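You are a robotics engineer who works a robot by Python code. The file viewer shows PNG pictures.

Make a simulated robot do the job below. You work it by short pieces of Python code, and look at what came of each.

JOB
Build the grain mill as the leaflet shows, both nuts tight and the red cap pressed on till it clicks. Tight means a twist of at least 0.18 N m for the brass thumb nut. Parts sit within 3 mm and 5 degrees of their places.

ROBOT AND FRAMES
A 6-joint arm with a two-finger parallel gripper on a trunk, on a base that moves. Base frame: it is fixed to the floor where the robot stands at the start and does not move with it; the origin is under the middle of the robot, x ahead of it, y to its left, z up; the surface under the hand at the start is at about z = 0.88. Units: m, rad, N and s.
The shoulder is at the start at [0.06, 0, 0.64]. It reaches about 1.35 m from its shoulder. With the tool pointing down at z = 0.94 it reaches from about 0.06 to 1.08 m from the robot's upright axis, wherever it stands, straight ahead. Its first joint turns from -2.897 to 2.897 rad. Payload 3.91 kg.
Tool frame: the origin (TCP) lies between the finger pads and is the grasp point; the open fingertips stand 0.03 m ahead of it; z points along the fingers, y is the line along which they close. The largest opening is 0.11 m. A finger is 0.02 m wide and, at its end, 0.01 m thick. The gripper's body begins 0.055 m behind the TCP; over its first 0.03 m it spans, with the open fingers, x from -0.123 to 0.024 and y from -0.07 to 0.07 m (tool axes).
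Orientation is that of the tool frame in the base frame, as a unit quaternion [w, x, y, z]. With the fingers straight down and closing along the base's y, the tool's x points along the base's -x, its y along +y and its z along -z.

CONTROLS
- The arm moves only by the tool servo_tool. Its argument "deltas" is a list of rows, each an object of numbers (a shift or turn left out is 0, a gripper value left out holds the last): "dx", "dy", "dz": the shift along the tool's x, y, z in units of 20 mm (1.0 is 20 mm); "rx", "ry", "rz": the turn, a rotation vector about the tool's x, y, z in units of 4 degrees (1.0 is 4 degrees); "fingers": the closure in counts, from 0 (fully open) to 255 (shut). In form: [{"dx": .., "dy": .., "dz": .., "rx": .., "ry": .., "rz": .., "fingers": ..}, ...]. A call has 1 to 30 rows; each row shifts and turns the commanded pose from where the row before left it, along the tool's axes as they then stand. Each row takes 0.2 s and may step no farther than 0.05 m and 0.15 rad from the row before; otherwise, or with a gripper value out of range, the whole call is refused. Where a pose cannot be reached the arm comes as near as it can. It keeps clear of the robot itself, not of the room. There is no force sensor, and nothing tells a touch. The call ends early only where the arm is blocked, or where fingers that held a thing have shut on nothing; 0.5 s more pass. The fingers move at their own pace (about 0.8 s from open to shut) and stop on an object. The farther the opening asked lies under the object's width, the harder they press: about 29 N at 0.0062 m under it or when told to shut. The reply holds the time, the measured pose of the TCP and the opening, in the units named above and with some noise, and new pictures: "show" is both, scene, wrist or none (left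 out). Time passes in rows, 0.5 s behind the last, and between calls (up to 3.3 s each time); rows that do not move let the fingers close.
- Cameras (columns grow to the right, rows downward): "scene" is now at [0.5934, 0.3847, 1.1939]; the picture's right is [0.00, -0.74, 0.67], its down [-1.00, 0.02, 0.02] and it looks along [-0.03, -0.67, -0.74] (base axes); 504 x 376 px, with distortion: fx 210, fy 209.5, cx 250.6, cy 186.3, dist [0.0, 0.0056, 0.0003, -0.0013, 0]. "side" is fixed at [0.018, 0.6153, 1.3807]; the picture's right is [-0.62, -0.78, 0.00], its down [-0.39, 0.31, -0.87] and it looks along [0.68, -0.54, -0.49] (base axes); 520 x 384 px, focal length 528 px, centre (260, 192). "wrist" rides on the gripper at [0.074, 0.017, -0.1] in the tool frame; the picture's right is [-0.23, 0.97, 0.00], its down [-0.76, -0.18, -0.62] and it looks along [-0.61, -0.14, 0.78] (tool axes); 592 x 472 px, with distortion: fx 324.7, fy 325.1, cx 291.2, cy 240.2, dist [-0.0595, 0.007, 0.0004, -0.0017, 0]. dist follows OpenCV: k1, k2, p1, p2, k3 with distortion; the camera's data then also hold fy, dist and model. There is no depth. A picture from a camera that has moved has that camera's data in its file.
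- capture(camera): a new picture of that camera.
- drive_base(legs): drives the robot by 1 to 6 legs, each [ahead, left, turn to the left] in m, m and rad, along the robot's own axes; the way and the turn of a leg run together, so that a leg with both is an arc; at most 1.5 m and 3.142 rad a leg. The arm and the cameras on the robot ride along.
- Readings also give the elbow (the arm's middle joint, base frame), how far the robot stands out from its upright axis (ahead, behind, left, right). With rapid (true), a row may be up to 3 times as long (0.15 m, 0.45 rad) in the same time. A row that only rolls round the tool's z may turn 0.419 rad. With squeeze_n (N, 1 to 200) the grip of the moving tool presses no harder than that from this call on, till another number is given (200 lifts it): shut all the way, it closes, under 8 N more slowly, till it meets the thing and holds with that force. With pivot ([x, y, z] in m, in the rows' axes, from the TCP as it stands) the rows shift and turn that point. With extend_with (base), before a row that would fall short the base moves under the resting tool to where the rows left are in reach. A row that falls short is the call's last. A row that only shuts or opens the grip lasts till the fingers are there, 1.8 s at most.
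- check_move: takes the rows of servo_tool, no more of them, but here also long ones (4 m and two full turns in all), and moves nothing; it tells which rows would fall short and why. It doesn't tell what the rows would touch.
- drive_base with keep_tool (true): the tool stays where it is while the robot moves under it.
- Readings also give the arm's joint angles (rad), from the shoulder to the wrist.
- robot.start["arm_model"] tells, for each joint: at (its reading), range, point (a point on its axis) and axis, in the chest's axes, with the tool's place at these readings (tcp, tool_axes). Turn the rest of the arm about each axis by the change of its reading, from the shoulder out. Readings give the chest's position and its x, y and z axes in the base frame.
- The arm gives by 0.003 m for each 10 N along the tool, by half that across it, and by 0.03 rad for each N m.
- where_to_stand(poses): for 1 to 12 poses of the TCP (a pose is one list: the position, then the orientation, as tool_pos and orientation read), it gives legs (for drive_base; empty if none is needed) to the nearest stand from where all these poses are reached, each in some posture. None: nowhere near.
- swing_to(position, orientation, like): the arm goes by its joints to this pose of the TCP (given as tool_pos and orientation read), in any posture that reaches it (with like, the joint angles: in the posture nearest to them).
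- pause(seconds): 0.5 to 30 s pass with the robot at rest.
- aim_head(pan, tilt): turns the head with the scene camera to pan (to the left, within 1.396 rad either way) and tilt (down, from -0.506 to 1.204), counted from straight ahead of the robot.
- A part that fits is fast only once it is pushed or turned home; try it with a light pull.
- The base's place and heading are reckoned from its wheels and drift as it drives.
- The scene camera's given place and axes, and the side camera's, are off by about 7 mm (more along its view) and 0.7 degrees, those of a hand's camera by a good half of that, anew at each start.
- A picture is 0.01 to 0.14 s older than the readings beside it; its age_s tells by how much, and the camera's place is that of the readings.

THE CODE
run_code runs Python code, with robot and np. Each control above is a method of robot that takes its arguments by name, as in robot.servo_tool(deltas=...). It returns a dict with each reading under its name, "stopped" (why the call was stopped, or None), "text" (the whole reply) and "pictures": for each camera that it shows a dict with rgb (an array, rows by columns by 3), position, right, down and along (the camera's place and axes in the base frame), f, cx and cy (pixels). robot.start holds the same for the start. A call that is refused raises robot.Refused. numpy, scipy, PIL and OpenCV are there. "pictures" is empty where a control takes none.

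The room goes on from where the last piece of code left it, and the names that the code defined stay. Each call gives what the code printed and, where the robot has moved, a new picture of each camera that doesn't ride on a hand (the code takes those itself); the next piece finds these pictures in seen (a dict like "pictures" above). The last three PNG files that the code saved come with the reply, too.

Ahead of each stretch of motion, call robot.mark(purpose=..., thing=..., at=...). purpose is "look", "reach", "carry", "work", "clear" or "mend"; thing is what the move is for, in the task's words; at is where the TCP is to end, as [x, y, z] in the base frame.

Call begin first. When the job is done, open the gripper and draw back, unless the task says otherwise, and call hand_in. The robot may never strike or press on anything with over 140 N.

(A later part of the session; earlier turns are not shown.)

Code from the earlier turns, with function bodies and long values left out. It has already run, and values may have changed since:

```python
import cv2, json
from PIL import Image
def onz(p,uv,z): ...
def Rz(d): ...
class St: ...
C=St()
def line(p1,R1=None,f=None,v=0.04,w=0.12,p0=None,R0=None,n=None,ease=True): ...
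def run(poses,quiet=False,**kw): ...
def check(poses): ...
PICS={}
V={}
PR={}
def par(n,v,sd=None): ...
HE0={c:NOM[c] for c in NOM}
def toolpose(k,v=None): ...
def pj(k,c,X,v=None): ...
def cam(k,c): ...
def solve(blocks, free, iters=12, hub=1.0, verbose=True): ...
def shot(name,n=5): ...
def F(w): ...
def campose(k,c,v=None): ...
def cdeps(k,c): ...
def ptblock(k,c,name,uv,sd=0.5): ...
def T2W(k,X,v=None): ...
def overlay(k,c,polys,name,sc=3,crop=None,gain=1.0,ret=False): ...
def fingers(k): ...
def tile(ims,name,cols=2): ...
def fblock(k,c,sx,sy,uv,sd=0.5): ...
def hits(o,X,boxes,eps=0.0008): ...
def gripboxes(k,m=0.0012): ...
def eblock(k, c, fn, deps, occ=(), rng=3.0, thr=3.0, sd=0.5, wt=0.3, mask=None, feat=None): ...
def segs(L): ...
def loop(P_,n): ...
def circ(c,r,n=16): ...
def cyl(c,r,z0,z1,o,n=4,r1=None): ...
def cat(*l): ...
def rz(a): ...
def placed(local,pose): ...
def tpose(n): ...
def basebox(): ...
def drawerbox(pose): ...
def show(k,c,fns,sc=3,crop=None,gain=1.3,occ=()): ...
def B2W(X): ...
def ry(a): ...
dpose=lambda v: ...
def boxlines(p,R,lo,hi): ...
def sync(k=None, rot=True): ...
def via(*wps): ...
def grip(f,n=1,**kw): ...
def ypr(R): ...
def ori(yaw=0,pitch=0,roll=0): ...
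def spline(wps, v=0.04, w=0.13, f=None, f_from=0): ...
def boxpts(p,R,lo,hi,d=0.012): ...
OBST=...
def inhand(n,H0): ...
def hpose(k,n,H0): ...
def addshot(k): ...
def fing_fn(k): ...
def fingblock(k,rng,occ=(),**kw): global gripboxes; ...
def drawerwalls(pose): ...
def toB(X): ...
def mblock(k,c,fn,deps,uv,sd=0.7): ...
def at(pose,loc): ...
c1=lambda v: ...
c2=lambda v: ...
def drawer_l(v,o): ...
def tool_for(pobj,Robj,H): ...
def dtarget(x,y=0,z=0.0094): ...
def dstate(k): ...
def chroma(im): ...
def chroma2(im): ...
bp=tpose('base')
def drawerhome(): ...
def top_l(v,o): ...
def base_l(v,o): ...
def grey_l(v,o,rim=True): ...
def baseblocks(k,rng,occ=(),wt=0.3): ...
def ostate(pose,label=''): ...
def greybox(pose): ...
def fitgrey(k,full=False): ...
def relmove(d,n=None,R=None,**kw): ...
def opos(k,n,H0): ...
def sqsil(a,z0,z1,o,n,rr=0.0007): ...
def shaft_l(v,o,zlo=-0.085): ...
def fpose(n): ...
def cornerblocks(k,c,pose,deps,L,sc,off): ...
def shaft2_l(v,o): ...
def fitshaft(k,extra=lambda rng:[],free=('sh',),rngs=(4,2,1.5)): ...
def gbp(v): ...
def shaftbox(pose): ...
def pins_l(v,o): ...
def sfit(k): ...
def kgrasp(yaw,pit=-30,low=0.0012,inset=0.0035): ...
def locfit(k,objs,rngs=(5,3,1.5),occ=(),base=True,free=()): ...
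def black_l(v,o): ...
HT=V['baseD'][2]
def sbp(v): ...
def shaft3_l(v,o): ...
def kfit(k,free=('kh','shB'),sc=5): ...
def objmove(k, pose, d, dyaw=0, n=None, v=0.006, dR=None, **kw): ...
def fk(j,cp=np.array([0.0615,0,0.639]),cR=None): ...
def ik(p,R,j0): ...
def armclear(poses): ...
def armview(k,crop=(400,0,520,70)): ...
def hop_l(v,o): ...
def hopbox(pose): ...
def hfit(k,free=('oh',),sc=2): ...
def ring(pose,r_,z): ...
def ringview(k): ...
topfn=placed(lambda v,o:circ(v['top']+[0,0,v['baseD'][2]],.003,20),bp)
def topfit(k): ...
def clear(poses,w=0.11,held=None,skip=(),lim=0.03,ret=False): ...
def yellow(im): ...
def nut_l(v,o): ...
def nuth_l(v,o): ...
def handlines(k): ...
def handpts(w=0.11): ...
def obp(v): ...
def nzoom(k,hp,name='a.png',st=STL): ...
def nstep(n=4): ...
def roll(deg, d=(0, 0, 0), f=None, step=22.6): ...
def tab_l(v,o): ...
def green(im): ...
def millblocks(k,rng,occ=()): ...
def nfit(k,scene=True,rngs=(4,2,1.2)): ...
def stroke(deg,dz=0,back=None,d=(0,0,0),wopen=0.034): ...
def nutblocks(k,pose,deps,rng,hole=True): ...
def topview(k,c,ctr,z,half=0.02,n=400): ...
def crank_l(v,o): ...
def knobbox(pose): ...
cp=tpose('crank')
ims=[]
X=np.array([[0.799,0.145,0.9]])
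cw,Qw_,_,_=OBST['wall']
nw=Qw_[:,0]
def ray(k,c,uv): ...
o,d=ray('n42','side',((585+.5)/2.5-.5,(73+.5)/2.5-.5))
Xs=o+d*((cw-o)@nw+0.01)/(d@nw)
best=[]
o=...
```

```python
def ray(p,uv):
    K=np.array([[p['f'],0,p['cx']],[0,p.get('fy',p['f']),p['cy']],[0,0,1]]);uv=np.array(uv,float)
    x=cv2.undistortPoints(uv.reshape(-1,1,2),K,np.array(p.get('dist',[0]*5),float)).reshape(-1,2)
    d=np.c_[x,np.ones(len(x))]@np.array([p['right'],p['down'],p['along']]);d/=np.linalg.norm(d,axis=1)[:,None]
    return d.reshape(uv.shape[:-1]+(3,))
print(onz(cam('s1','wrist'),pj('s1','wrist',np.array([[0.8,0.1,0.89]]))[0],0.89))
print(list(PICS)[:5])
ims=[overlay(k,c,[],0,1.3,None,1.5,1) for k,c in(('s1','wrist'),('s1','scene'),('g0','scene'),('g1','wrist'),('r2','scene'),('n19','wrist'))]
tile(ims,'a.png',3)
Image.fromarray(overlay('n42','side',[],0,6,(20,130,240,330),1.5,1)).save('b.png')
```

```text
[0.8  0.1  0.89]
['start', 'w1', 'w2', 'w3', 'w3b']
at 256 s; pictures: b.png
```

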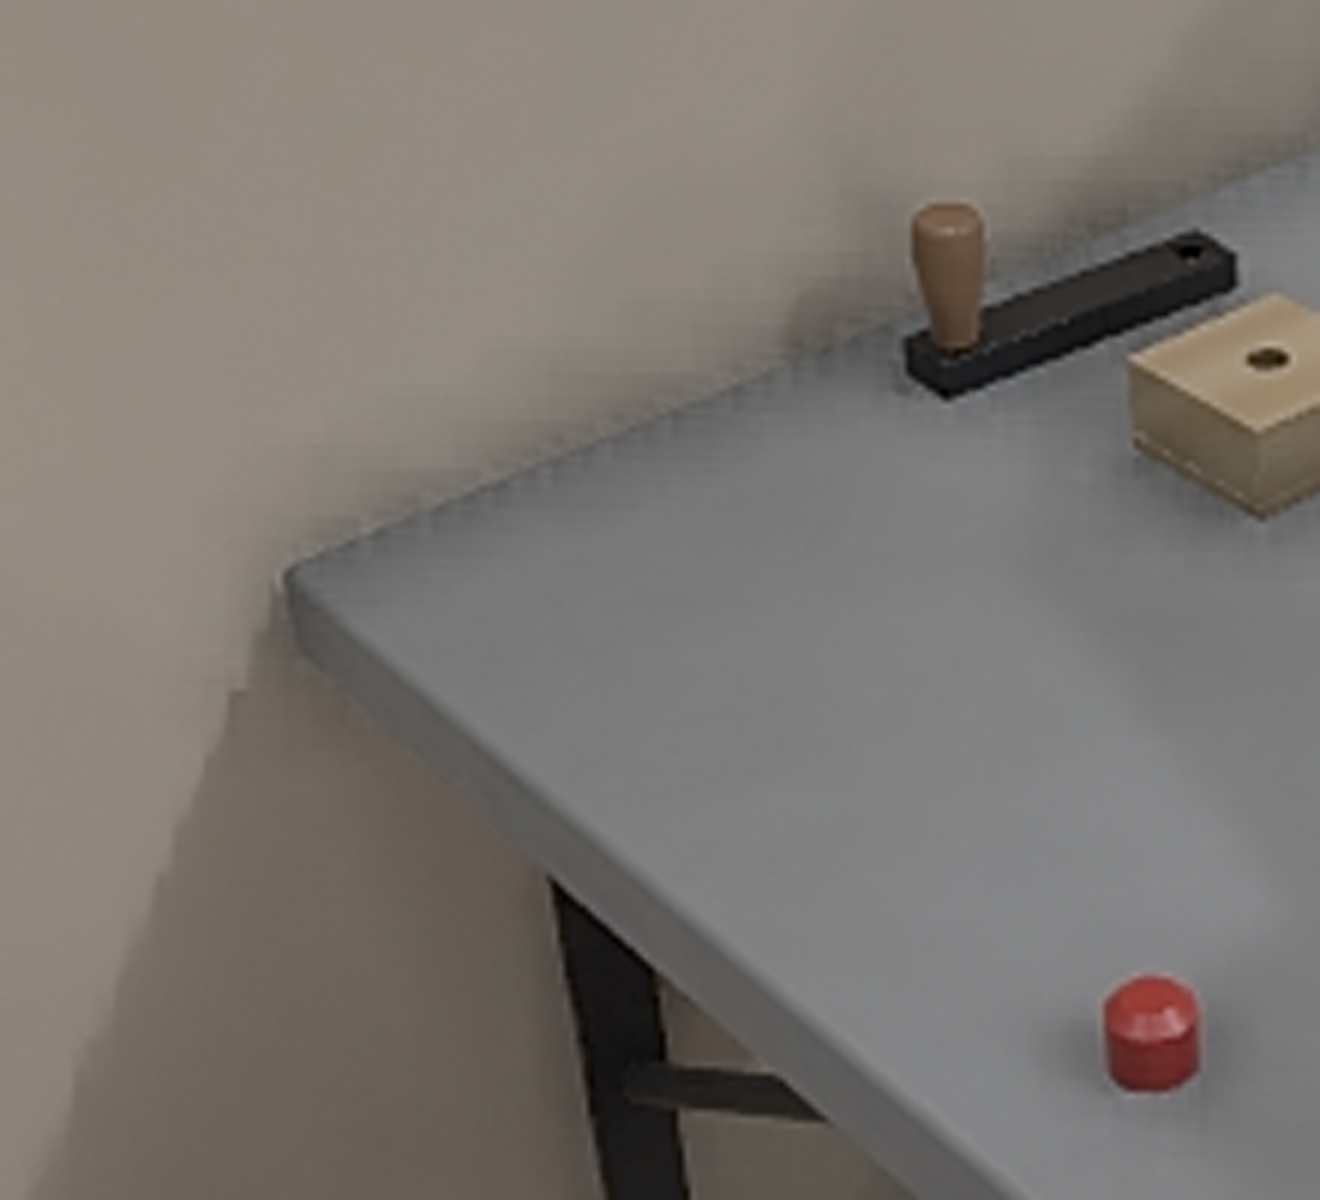

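```python
def wtop(k,c,ctr,z,half=0.1,n=800,gam=.65):
    g=np.linspace(-half,half,n);X,Y=np.meshgrid(g,g);Pw=np.c_[ctr[0]-Y.ravel(),ctr[1]-X.ravel(),np.full(n*n,z)];uv=pj(k,c,Pw).astype(np.float32).reshape(n,n,2)
    return np.clip(255*(np.clip(cv2.remap(PICS[k][c]['rgb'].astype(np.float32),uv[...,0],uv[...,1],cv2.INTER_CUBIC),0,255)/255)**gam,0,255).astype(np.uint8)
tile([wtop('s3','wrist',(0.77,0.14),0.912),wtop('s3','wrist',(0.77,0.14),0.8797)],'a.png',2)
ts=HE0['scene1'][0]+V['c_scene1'][:3];print(ts,HE0['scene1'][1])
```

```text
[-0.06   -0.02   -0.0508] [[ 0.0008  0.8593  0.5115]
 [-0.9839  0.092  -0.153 ]
 [-0.1785 -0.5032  0.8456]]
at 256 s; pictures: a.png
```

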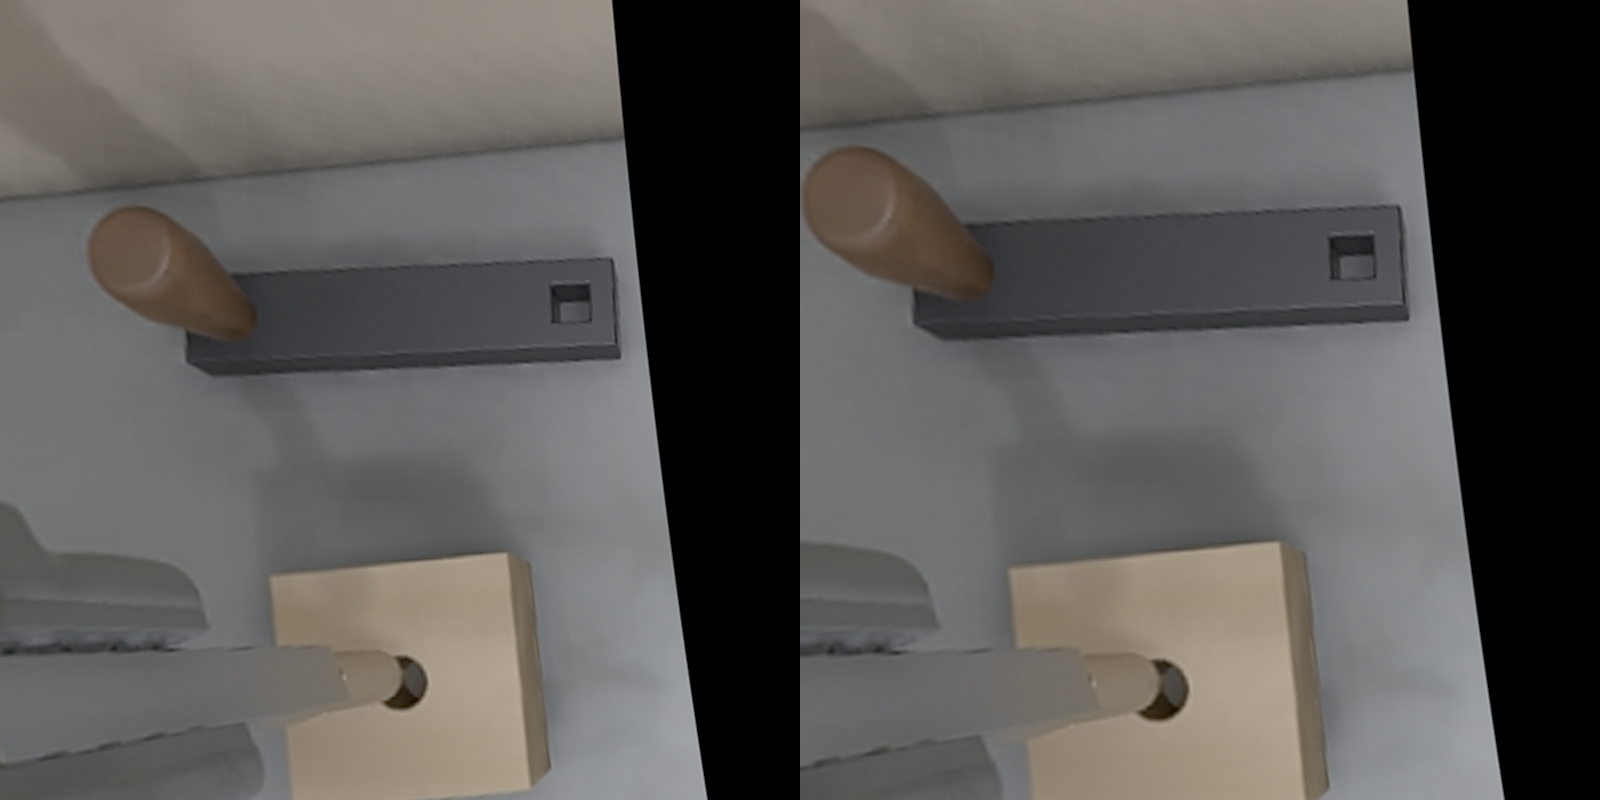

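```python
V['crankD'][3]=0.1045;PR['crankD']=(V['crankD'].copy(),np.ones(5)*0.0005)
def knobbox(pose): return [(*pose(V),(.079,-.0125,.0125),(.105,.0125,.058))]
OBST['knob']=(*cp(V),(.080,-.012,0),(.104,.012,.057));OBST['crank']=(*cp(V),(-.012,-.012,0),(.105,.012,.0132))
OBST['nutB']=(B2W(np.array([[0,-0.085,HT]]))[0],np.eye(3),(-.013,-.013,0),(.013,.013,.021))
OBST['wall']=(np.array([0.8462,0.1475,0.8794]),Rz(5.7),(0,-2,-1),(1,2,1))
OBST['switch']=(np.array([0.8605,0.005,1.14]),Rz(5.7),(-.025,-.11,0),(.02,.025,.15))
OBST['block']=(np.array([0.6992,0.1401,.88]),Rz(5.7),(-.03,-.03,0),(.03,.03,.032))
C.dp=np.array([-0.001,0,0.002]);C.dR=np.eye(3)
gp=cp(V)[0]+cp(V)[1]@np.array([0.048,0,0]);gt=gp+Rz(5.7)@np.array([-0.017,0,0]);print(gp,gt)
path=spline([[0.6325,-0.196,1.035,-31],[0.645,-0.198,1.085,-33],[0.70,-0.15,1.115,-50],[0.74,-0.02,1.10,-76],[0.765,0.115,1.04,-84.3],[gt[0]-0.003,gt[1],0.98,-84.3],[gt[0]-0.001,gt[1],0.945,-84.3]],v=0.038,f=F(0.066),f_from=6)
clear(path[:7],0.034);clear(path[6:],0.066);armclear(path);check(path)
clear(line(np.r_[gt[:2],0.912]-C.dp,p0=path[-1][0],R0=path[-1][1],v=0.01),0.066)
```

```text
[0.799  0.1479 0.8797] [0.7821 0.1462 0.8797]
7 rows; {('fing', 'base'): (0.0257, 0), ('fing', 'studR'): (0.0162, 0), ('fing', 'nutB'): (0.0062, 0), ('fing', 'hop'): (0.008, 0), ('body', 'shaft'): (0.0225, 0), ('body', 'leaflet'): (0.0119, 1), ('body', 'shaft2'): (0.0222, 0), ('body', 'hop'): (0.0186, 0), ('head', 'leaflet'): (0.0263, 2)}
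12 rows; {('body', 'switch'): (0.0233, 5), ('body', 'wall'): (0.0069, 11), ('head', 'switch'): (0.0172, 9), ('fing', 'wall'): (0.0159, 11), ('fing', 'knob'): (0.0205, 11), ('wrist', 'wall'): (0.023, 11), ('fing', 'block'): (0.0086, 11), ('cam', 'wall'): (0.0286, 11), ('fing', 'crank'): (0.0222, 11)}
forearm-leaflet (0.0601, 0)
every row is in reach
5 rows; {('fing', 'block'): (0.0039, 3), ('fing', 'knob'): (0.0202, 0), ('fing', 'wall'): (0.015, 4), ('fing', 'crank'): (0.0033, 3), ('body', 'wall'): (0.006, 4), ('cam', 'wall'): (0.0276, 4), ('wrist', 'wall'): (0.022, 4), ('fing', 'table'): (0.0026, 4), ('head', 'wall'): (0.0299, 4)}
at 256 s; pictures: scene, side
```

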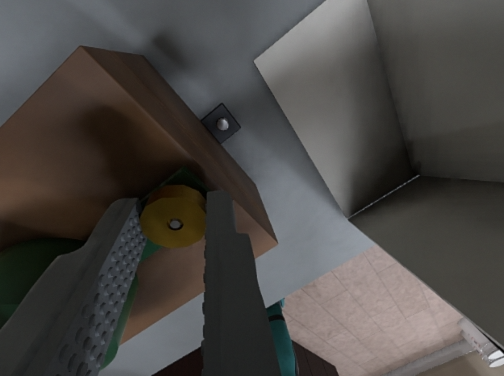

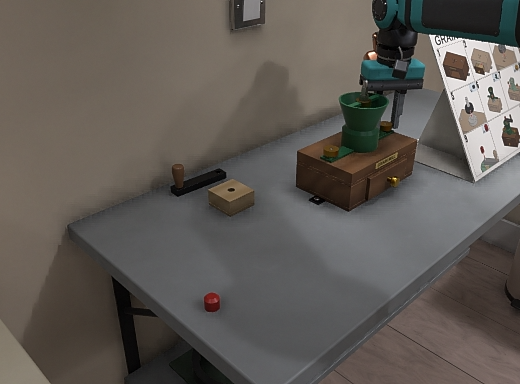

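```python
path=spline([[0.634,-0.194,1.035,-31],[0.655,-0.188,1.085,-33],[0.705,-0.135,1.112,-50],[0.737,-0.02,1.095,-76],[0.762,0.115,1.035,-84.3],[gt[0]-0.004,gt[1],0.98,-84.3],[gt[0]-0.001,gt[1],0.945,-84.3]],v=0.038,f=F(0.066),f_from=6)
clear(path[:7],0.034,lim=0.02);clear(path[6:],0.066,lim=0.02)
robot.mark(purpose='clear',thing='right brass thumb nut',at=(path[2][0]+C.dp).tolist())
grip(F(0.034),quiet=True)
run(path[:3],quiet=True)
robot.mark(purpose='reach',thing='crank',at=[gt[0],gt[1],0.912])
run(path[3:])
shot('c0');V['h_c0'][:]=V['h_n42']
cfn=placed(crank_l,cp)
locfit('c0',[(cfn,['crank','crankD'],knobbox(cp))],base=False)
print(toolpose('c0')[0],ypr(toolpose('c0')[1]))
tile([show('c0',c,[cfn],1.5,None,1.4,knobbox(cp)) for c in('wrist','scene')],'a.png',2)
```

```text
7 rows; {('fing', 'studR'): (0.0156, 0), ('fing', 'nutB'): (0.0062, 0), ('fing', 'hop'): (0.0075, 0), ('body', 'leaflet'): (0.0156, 1), ('body', 'hop'): (0.0185, 0)}
12 rows; {('body', 'wall'): (0.0069, 11), ('fing', 'wall'): (0.0159, 11), ('head', 'switch'): (0.0181, 9), ('fing', 'block'): (0.0086, 11)}
t 261.5 pos [0.7842 0.1458 0.9451] err mm [ 2.1 -0.4  2.1] rot err deg [-0.01  0.16 -0.19] open 0.066 stopped None j [-0.201, 0.241, 0.0, 1.506, 0.0, 1.391, 1.677]
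n 198 rms 1.17 med 0.65
c0 [ 0.      0.0008 -0.0003  0.0002 -0.      0.0002] [0.0058 0.0026]
[0.7834 0.1471 0.9449] [-84.5449  -0.0004  -0.0957]
at 262 s; pictures: scene, side, a.png
```

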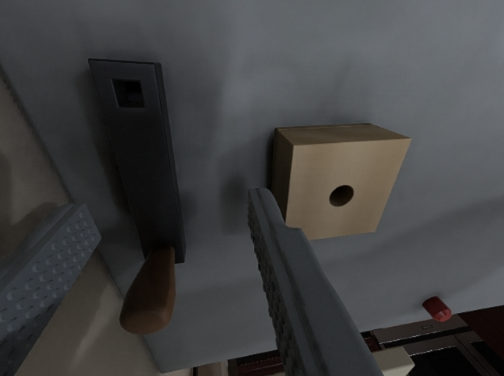

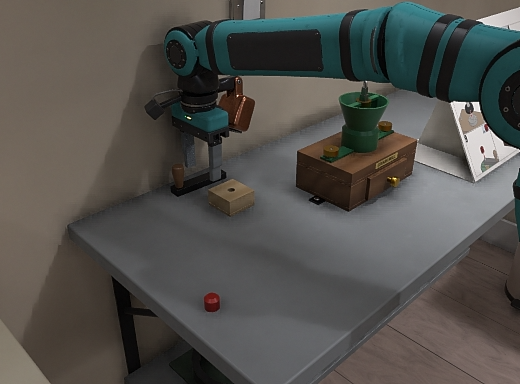

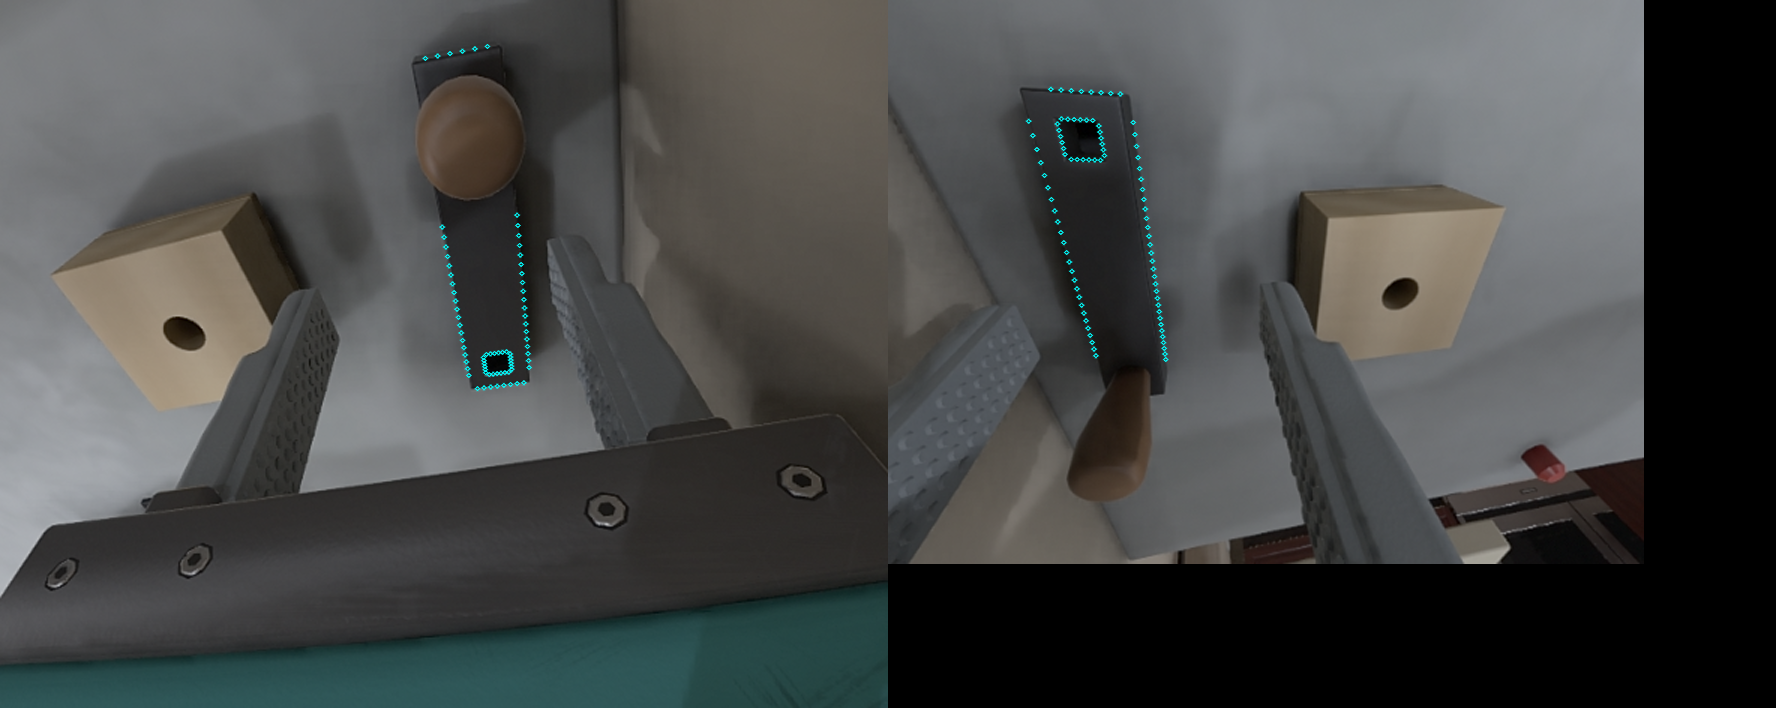

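```python
sync('c0')
path=via(([0.7827,0.144,0.9118],ori(-84.5),dict(v=0.012)))
clear(path,0.066,lim=0.02)
run(path)
run([(C.p,C.R,F(w)) for w in(0.056,0.045,0.034,0.026)]+[(C.p,C.R,255)],squeeze_n=200)
shot('c1');V['h_c1'][:]=V['h_c0']
p,R=toolpose('c1');print(p,ypr(R))
Ro=Rz(ypr(R)[0]+180);po=np.r_[p[:2],V['zt'][0]]-Ro[:,0]*0.0455
HC=(R.T@(po-p),R.T@Ro);par('ch',np.zeros(6),[.003,.001,.001,.03,.03,.03])
def chf(k): return placed(crank_l,hpose(k,'ch',HC))
locfit('c1',[(chf('c1'),['ch','crankD'],knobbox(hpose('c1','ch',HC)))],base=False,free=['ch']);print(V['ch'])
tile([show('c1',c,[chf('c1')],1.5,None,1.4,knobbox(hpose('c1','ch',HC))) for c in('wrist','scene')],'a.png',2)
```

```text
4 rows; {('fing', 'block'): (0.0044, 3), ('fing', 'wall'): (0.0136, 0), ('fing', 'crank'): (0.004, 3), ('body', 'wall'): (0.0045, 0), ('fing', 'table'): (0.0024, 3)}
t 262.7 pos [0.7815 0.1438 0.9147] err mm [0.1 0.7 4.8] rot err deg [-0.02  0.26 -0.23] open 0.066 stopped None j [-0.195, 0.244, 0.0, 1.559, 0.0, 1.335, 1.672]
t 264.3 pos [0.7811 0.1437 0.9143] err mm [-0.3  0.6  4.4] rot err deg [-0.09  0.01 -0.39] open 0.0235 stopped None j [-0.197, 0.243, 0.0, 1.562, -0.002, 1.332, 1.674]
[0.781  0.143  0.9136] [-84.5771   0.0554   0.0899]
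n 130 rms 1.4 med 0.69
c1 [-0. -0.  0.  0.  0.  0.] [ 0.0116 -0.0029]
[ 0.0006  0.0004  0.0005 -0.078  -0.0111  0.0012]
at 264 s; pictures: scene, side, a.png
```

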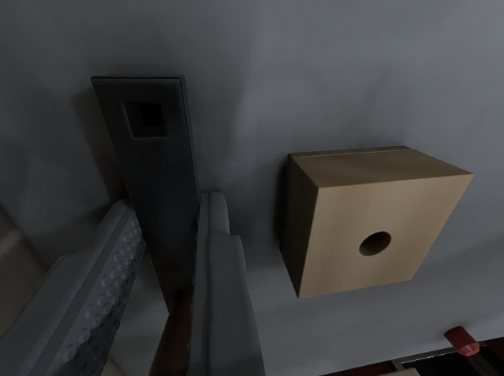

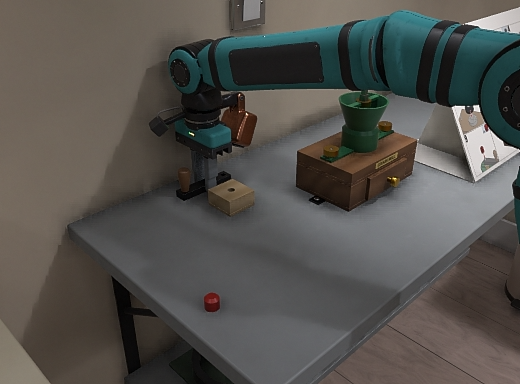

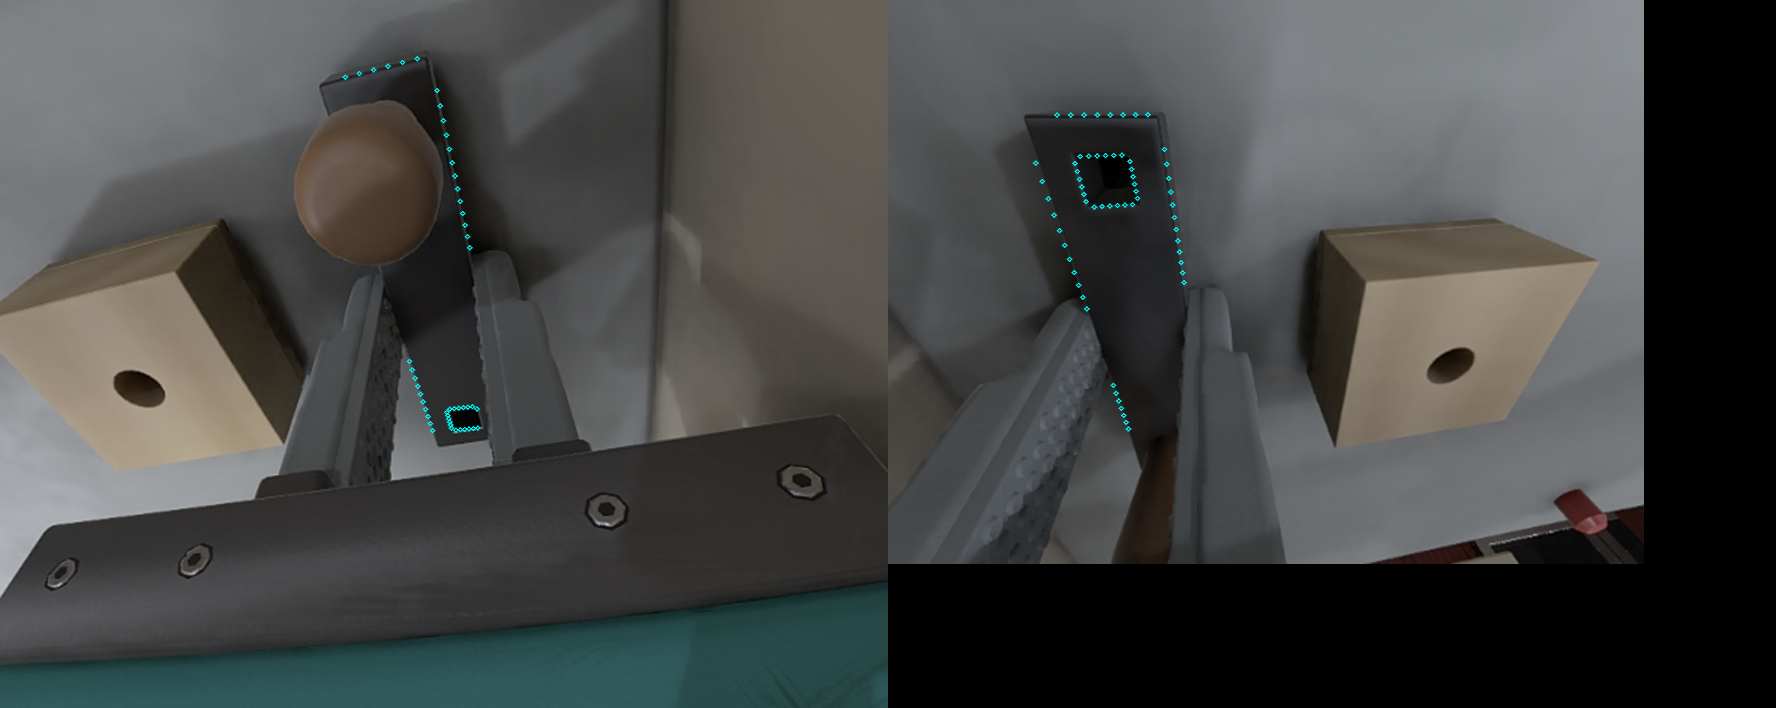

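```python
par('knobD',[0.092,0.0115,0.052],[.002,.002,.004])
def knob_l(v,o):
    x,r,z=v['knobD']
    return circ((x,0,z),r,30) if np.hypot(o[0]-x,o[1])<0.05 else cyl(np.array([x,0]),r,z-.002,z+.001,o,3)
kfn=placed(knob_l,cp)
for rng in(6,3,1.5): solve([eblock(k,c,kfn,['knobD'],(),rng) for k,c in(('c0','wrist'),('c0','scene'),('s3','wrist'),('s1','scene'))],['knobD'],verbose=rng<2)
print(V['knobD'])
def crank2_l(v,o):
    w,h,l0,l1,a=v['crankD'];L=[]
    for sg in(1,-1):
        z=0 if sg*o[1]>w else h;L.append(((-l0,sg*w,z),(l1,sg*w,z),40))
    z=0 if o[0]<-l0 else h;L.append(((-l0,w,z),(-l0,-w,z),8));z=0 if o[0]>l1 else h;L.append(((l1,w,z),(l1,-w,z),6))
    return segs(L+loop([(a,a,h),(a,-a,h),(-a,-a,h),(-a,a,h)],[6]))
def crobjs(k):
    ps=hpose(k,'ch',HC);return [(placed(crank2_l,ps),['ch','crankD'],knobbox(ps)),(placed(knob_l,ps),['ch','knobD'],())]
V['ch'][:]=0;V['h_c1'][:]=V['h_c0']
locfit('c1',crobjs('c1'),rngs=(6,4,2.5,1.5),base=False,free=['ch']);print(V['ch'])
tile([show('c1','wrist',[o[0] for o in crobjs('c1')],3,(160,20,400,320),1.6),show('c1','scene',[o[0] for o in crobjs('c1')],3,(50,50,290,350),1.8)],'a.png',2)
t,Q=inhand('ch',HC)(V);held=np.vstack([boxpts(t,Q,(-.012,-.012,0),(.105,.012,.013)),boxpts(t,Q,(.08,-.012,0),(.104,.012,.057))])
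OBST.pop('knob');OBST.pop('crank')
pb,Rb=bp(V);Rc=Rb@Rz(-90)
pt,Rt=tool_for(B2W(np.array([[-0.0005,0.0007,HT+0.139]]))[0],Rc,(t,Q));print(pt,ypr(Rt))
```

```text
n 43 rms 1.01 med 0.68
[0.0919 0.0115 0.0524]
n 164 rms 1.34 med 0.63
c1 [ 0. -0. -0. -0.  0.  0.] [ 0.0058 -0.0004]
[ 0.001   0.     -0.0001 -0.0146  0.0021  0.0052]
[ 0.6271 -0.1524  1.1296] [96.0029  0.1733 -0.7479]
at 264 s; pictures: a.png
```

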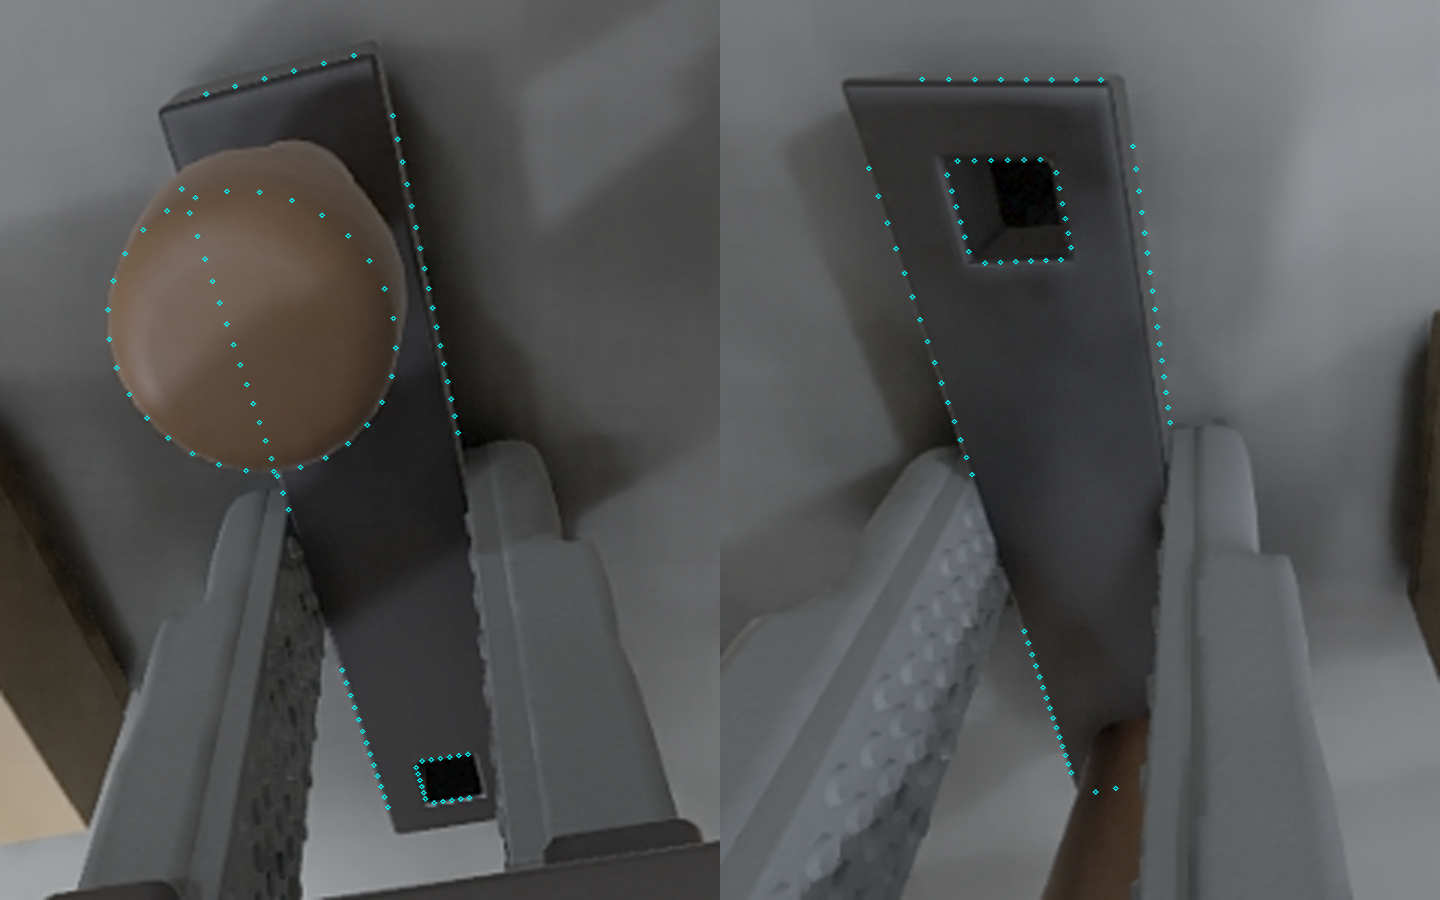

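```python
sync('c1')
ps_=pt+Rb@np.array([0.045,0,0.004])
path=spline([[0.776,0.143,0.955,-84.5],[0.738,0.128,1.02,-70],[0.675,0.06,1.095,-22],[0.668,-0.055,1.14,40],[*ps_,96,0.1,-0.4]],v=0.036,w=0.14)
res=clear(path,0.024,held,lim=0.025,ret=True);print(len(path),res);armclear(path)
bad={k:v for k,v in res.items() if v[0]<0.008 and v[1]>0}
assert not bad,bad
robot.mark(purpose='carry',thing='crank',at=(pt-[0,0,0.0365]).tolist())
run(path)
shot('c2');V['h_c2'][:]=V['h_c1']
def crankbox(k): 
    ps=hpose(k,'ch',HC);return knobbox(ps)+[(*ps(V),(-.013,-.013,-.001),(.106,.013,.014))]
def cfit(k,rngs=(5,3,1.5)):
    for rng in rngs:
        bl=[eblock(k,c,fn,deps+['s_'+k],oc,rng) for fn,deps,oc in crobjs(k) for c in('wrist','scene')]+millblocks(k,rng,crankbox(k))+[fingblock(k,rng,crankbox(k),wt=.15)]
        solve(bl,['ch','s_'+k,'h_'+k,'o_'+k],hub=rng/1.5,verbose=rng==rngs[-1])
    print(V['s_'+k],V['h_'+k],V['ch']);ostate(hpose(k,'ch',HC),'crank')
cfit('c2')
sfn=placed(shaft3_l,sbp)
tile([show('c2',c,[sfn,placed(base_l,bp)],1.5,None,1.4,crankbox('c2')) for c in('wrist','scene')],'a.png',2)
```

```text
27 {('fing', 'table'): (0.0179, 0), ('body', 'wall'): (0.0079, 0), ('wrist', 'wall'): (0.0242, 0), ('held', 'table'): (0.014, 0), ('held', 'shaft2'): (0.0214, 18)}
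forearm-leaflet (0.1836, 26)
t 271.0 pos [ 0.6712 -0.1474  1.1317] err mm [-1.1  0.4  1.8] rot err deg [-0.04  0.4  -0.48] open 0.0234 stopped None j [0.241, 0.068, 0.0, 1.382, 0.005, 1.688, -1.915]
n 240 rms 1.12 med 0.57
[-0.0002 -0.0002 -0.     -0.0001  0.0001 -0.0002] [-0.0016 -0.0075] [ 0.0007 -0.0002 -0.     -0.0043 -0.0014  0.0022]
crank in base mm [ 43.19   0.41 141.4 ] rot xyz deg [  0.2    0.07 -89.9 ]
at 271 s; pictures: scene, side, a.png
```

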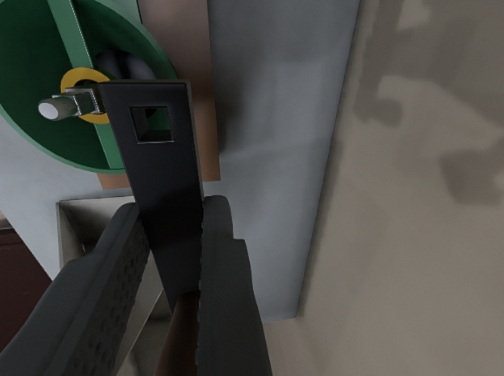

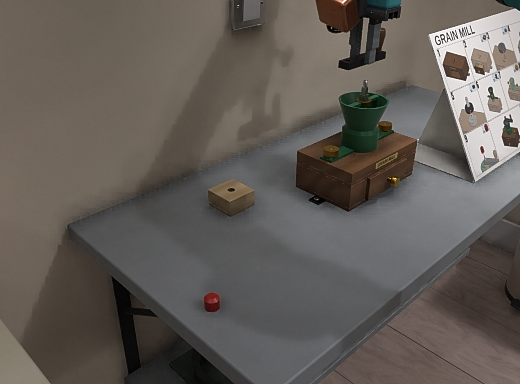

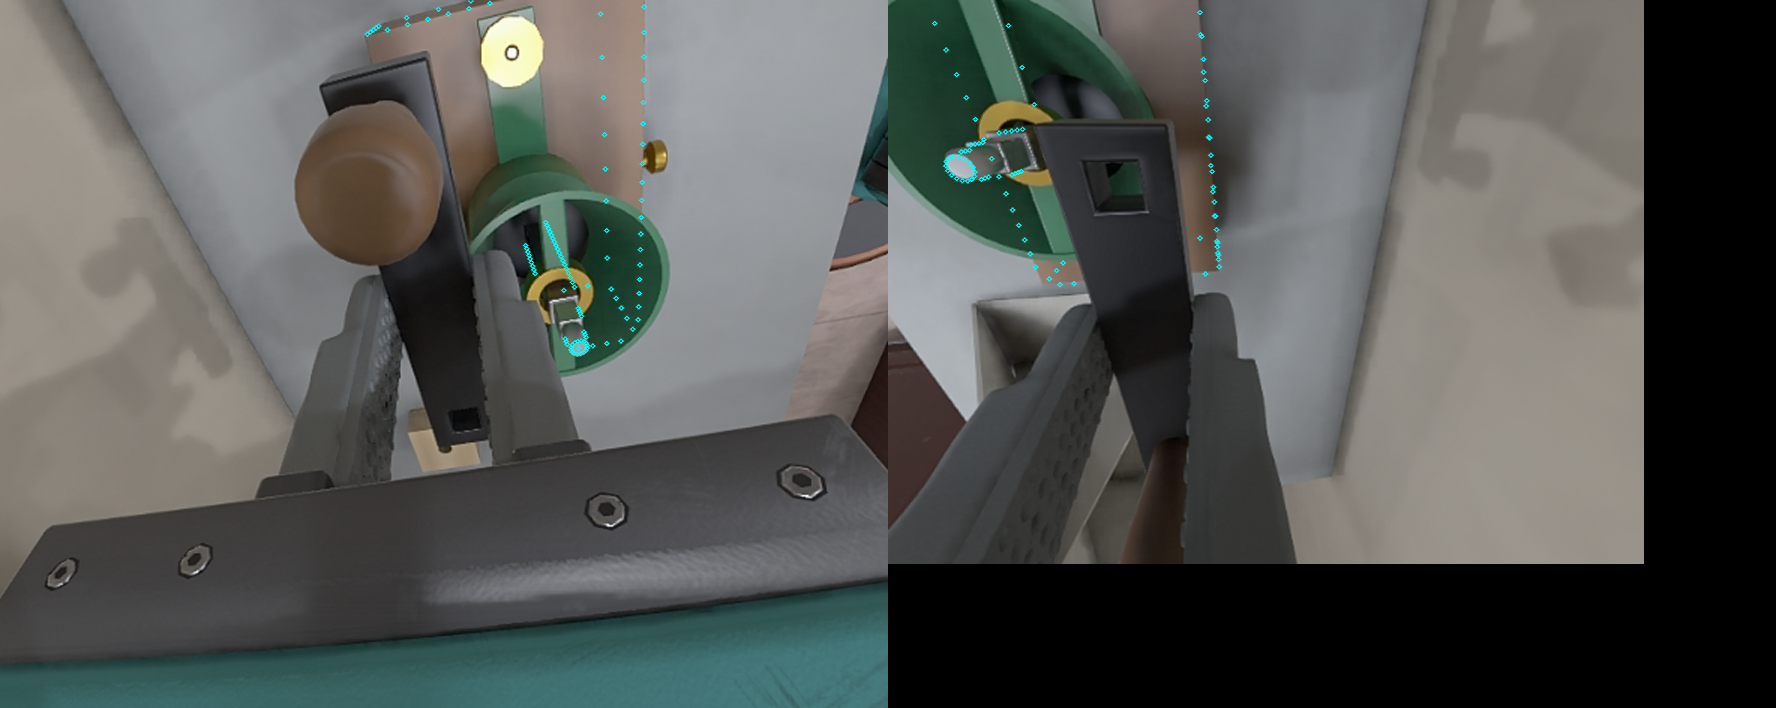

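```python
topfit('c2')
ims=[]
for c in('wrist','scene'):
    for z in(0.1022,0.1155,0.1282):
        im=topview('c2',c,(0,0),z,0.0125,500).copy()
        for a in(0.006,0.0043): 
            q=int(a/0.0125*250);cv2.rectangle(im,(250-q,250-q),(250+q,250+q),(0,255,255),1)
        ims.append(im)
tile(ims,'a.png',3)
```

```text
shaft top mm [ -0.61   0.38 127.65]
at 271 s; pictures: a.png
```

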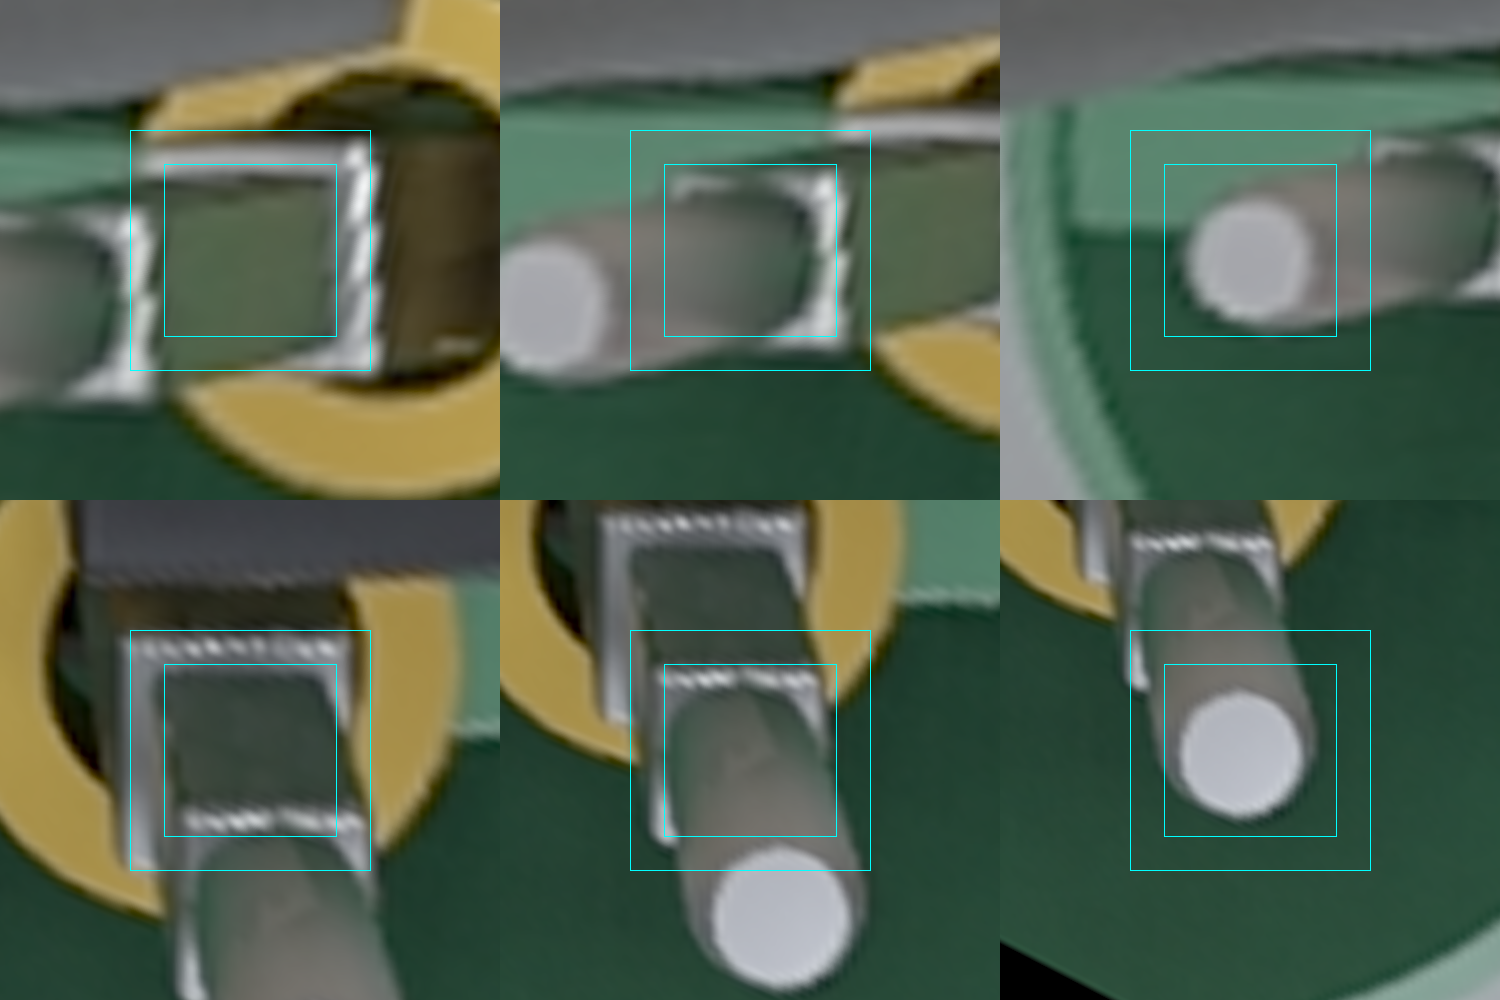

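```python
Rb=bp(V)[1];tg=np.array([-0.00055,0.00035,0.1315])
d=tg-opos('c2','ch',HC);print(d)
p0=C.p.copy();path=[(p0+Rb@(d*np.array([a,a,b])),C.R,None) for a,b in((.15,.03),(.45,.15),(.75,.35),(.93,.6),(1,.85),(1,1))]
run(path)
def cshot(k,old):
    shot(k);V['h_'+k][:]=V['h_'+old];cfit(k)
    ps=hpose(k,'ch',HC);fn=[o[0] for o in crobjs(k)]
    tile([overlay(k,'wrist',[],0,4,(220,170,400,330),1.4,1),overlay(k,'scene',[],0,5,(80,55,220,185),1.5,1),overlay(k,'side',[],0,5,(315,30,435,150),1.3,1)],'a.png',3)
cshot('c3','c2')
```

```text
[-0.0437 -0.0001 -0.0099]
t 272.6 pos [ 0.6299 -0.1531  1.1229] err mm [ 1.1 -0.9  2.9] rot err deg [-0.04  0.4  -0.48] open 0.0234 stopped None j [0.264, -0.003, 0.0, 1.48, 0.005, 1.662, -1.937]
n 233 rms 1.07 med 0.42
[-0.0002  0.      0.0003  0.0002  0.0001  0.0001] [-0.0024 -0.0037] [ 0.0013 -0.0002 -0.0005  0.0055  0.0025 -0.0001]
crank in base mm [  1.74   0.01 132.19] rot xyz deg [  0.04  -0.52 -89.77]
at 273 s; pictures: scene, side
```

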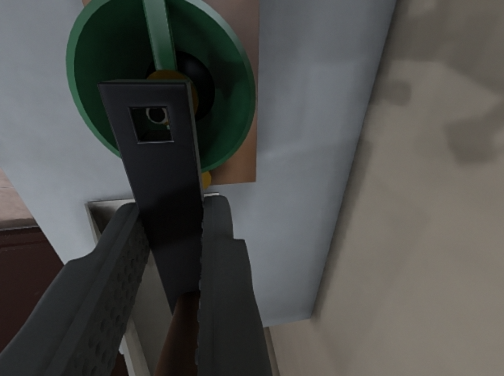

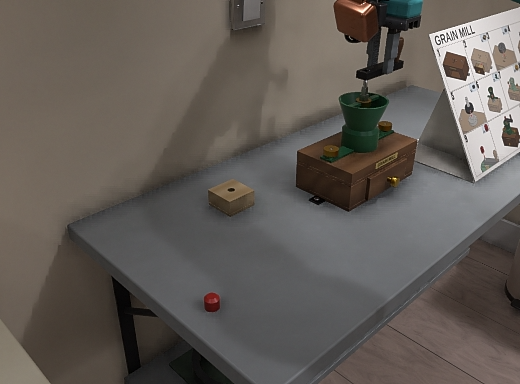

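```python
def cview(k):
    p,R=hpose(k,'ch',HC)(V);a=0.005
    sq=lambda z:np.array([(a,a,z),(a,-a,z),(-a,-a,z),(-a,a,z),(a,a,z)])@R.T+p
    tp=topfn(V,campose(k,'scene')[0])[0]
    tile([overlay(k,'wrist',[],0,4,(235,180,385,330),1.4,1),overlay(k,'scene',[sq(0),sq(0.0131),(np.vstack([tp,tp[:1]]),(255,255,0))],0,8,(112,85,192,165),1.8,1),overlay(k,'side',[],0,5,(315,30,435,150),1.3,1)],'a.png',3)
cview('c3')
```

```text
at 273 s; pictures: a.png
```

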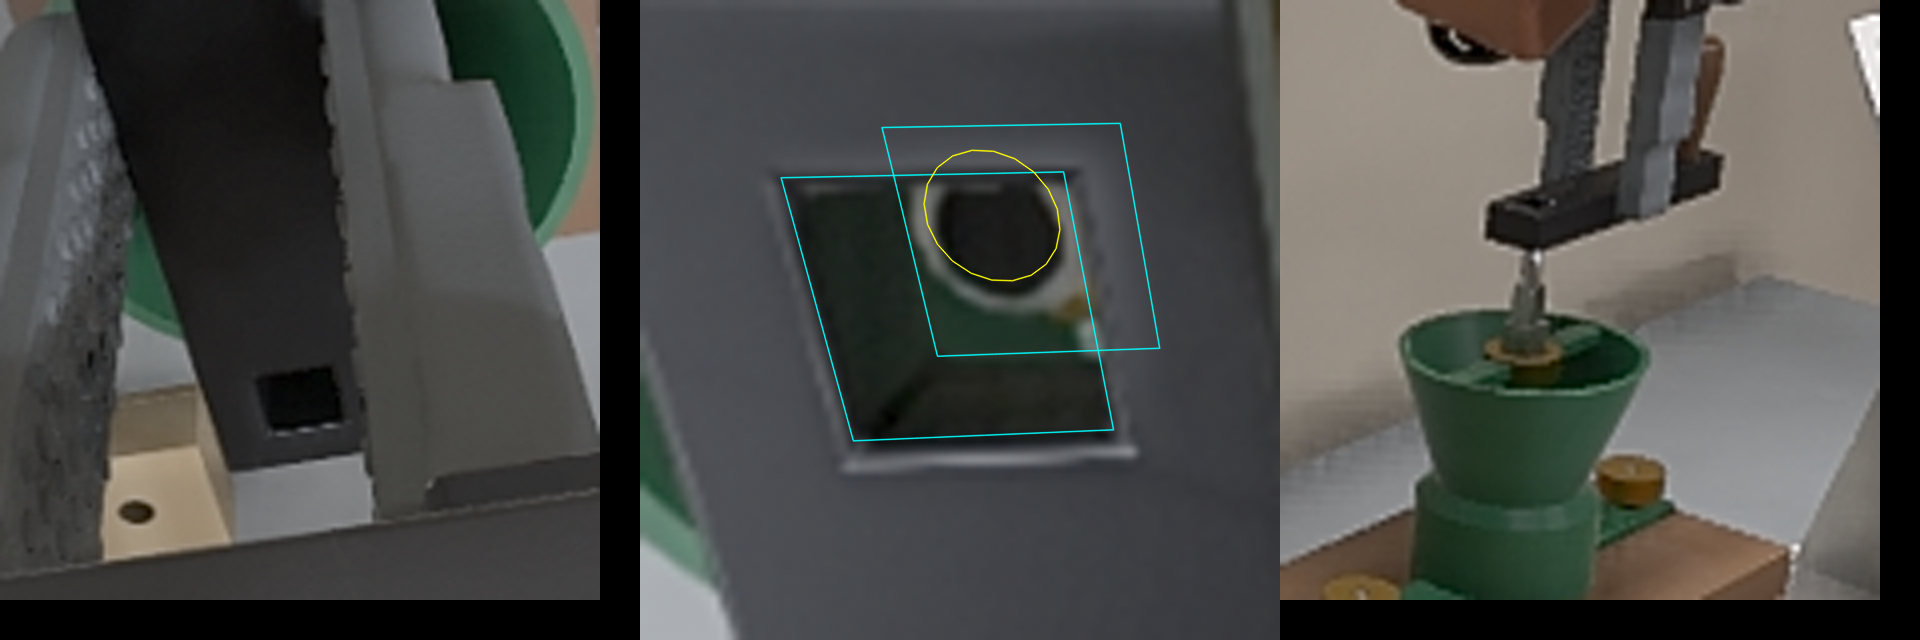

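```python
d=np.array([-0.0019,0.0,-0.013]);p0=C.p.copy()
run([(p0+Rb@(d*np.array([a,a,b])),C.R,None) for a,b in((.8,.08),(1,.2),(1,.45),(1,.75),(1,1))])
def cshot(k,old):
    shot(k);V['h_'+k][:]=V['h_'+old];cfit(k);cview(k)
cshot('c4','c3')
```

```text
t 274.0 pos [ 0.6255 -0.1506  1.1097] err mm [-1.4  1.8  2.7] rot err deg [-0.04  0.4  -0.48] open 0.0234 stopped None j [0.264, -0.012, 0.0, 1.513, 0.005, 1.637, -1.939]
n 225 rms 1.14 med 0.44
[ 0.0002 -0.0007  0.0002 -0.0003 -0.0002  0.    ] [-0.0026 -0.0048] [ 0.0011 -0.0002 -0.0005  0.0045  0.0009 -0.0005]
crank in base mm [ -2.41   1.43 120.15] rot xyz deg [  0.11  -0.44 -89.74]
at 274 s; pictures: scene, side, a.png
```

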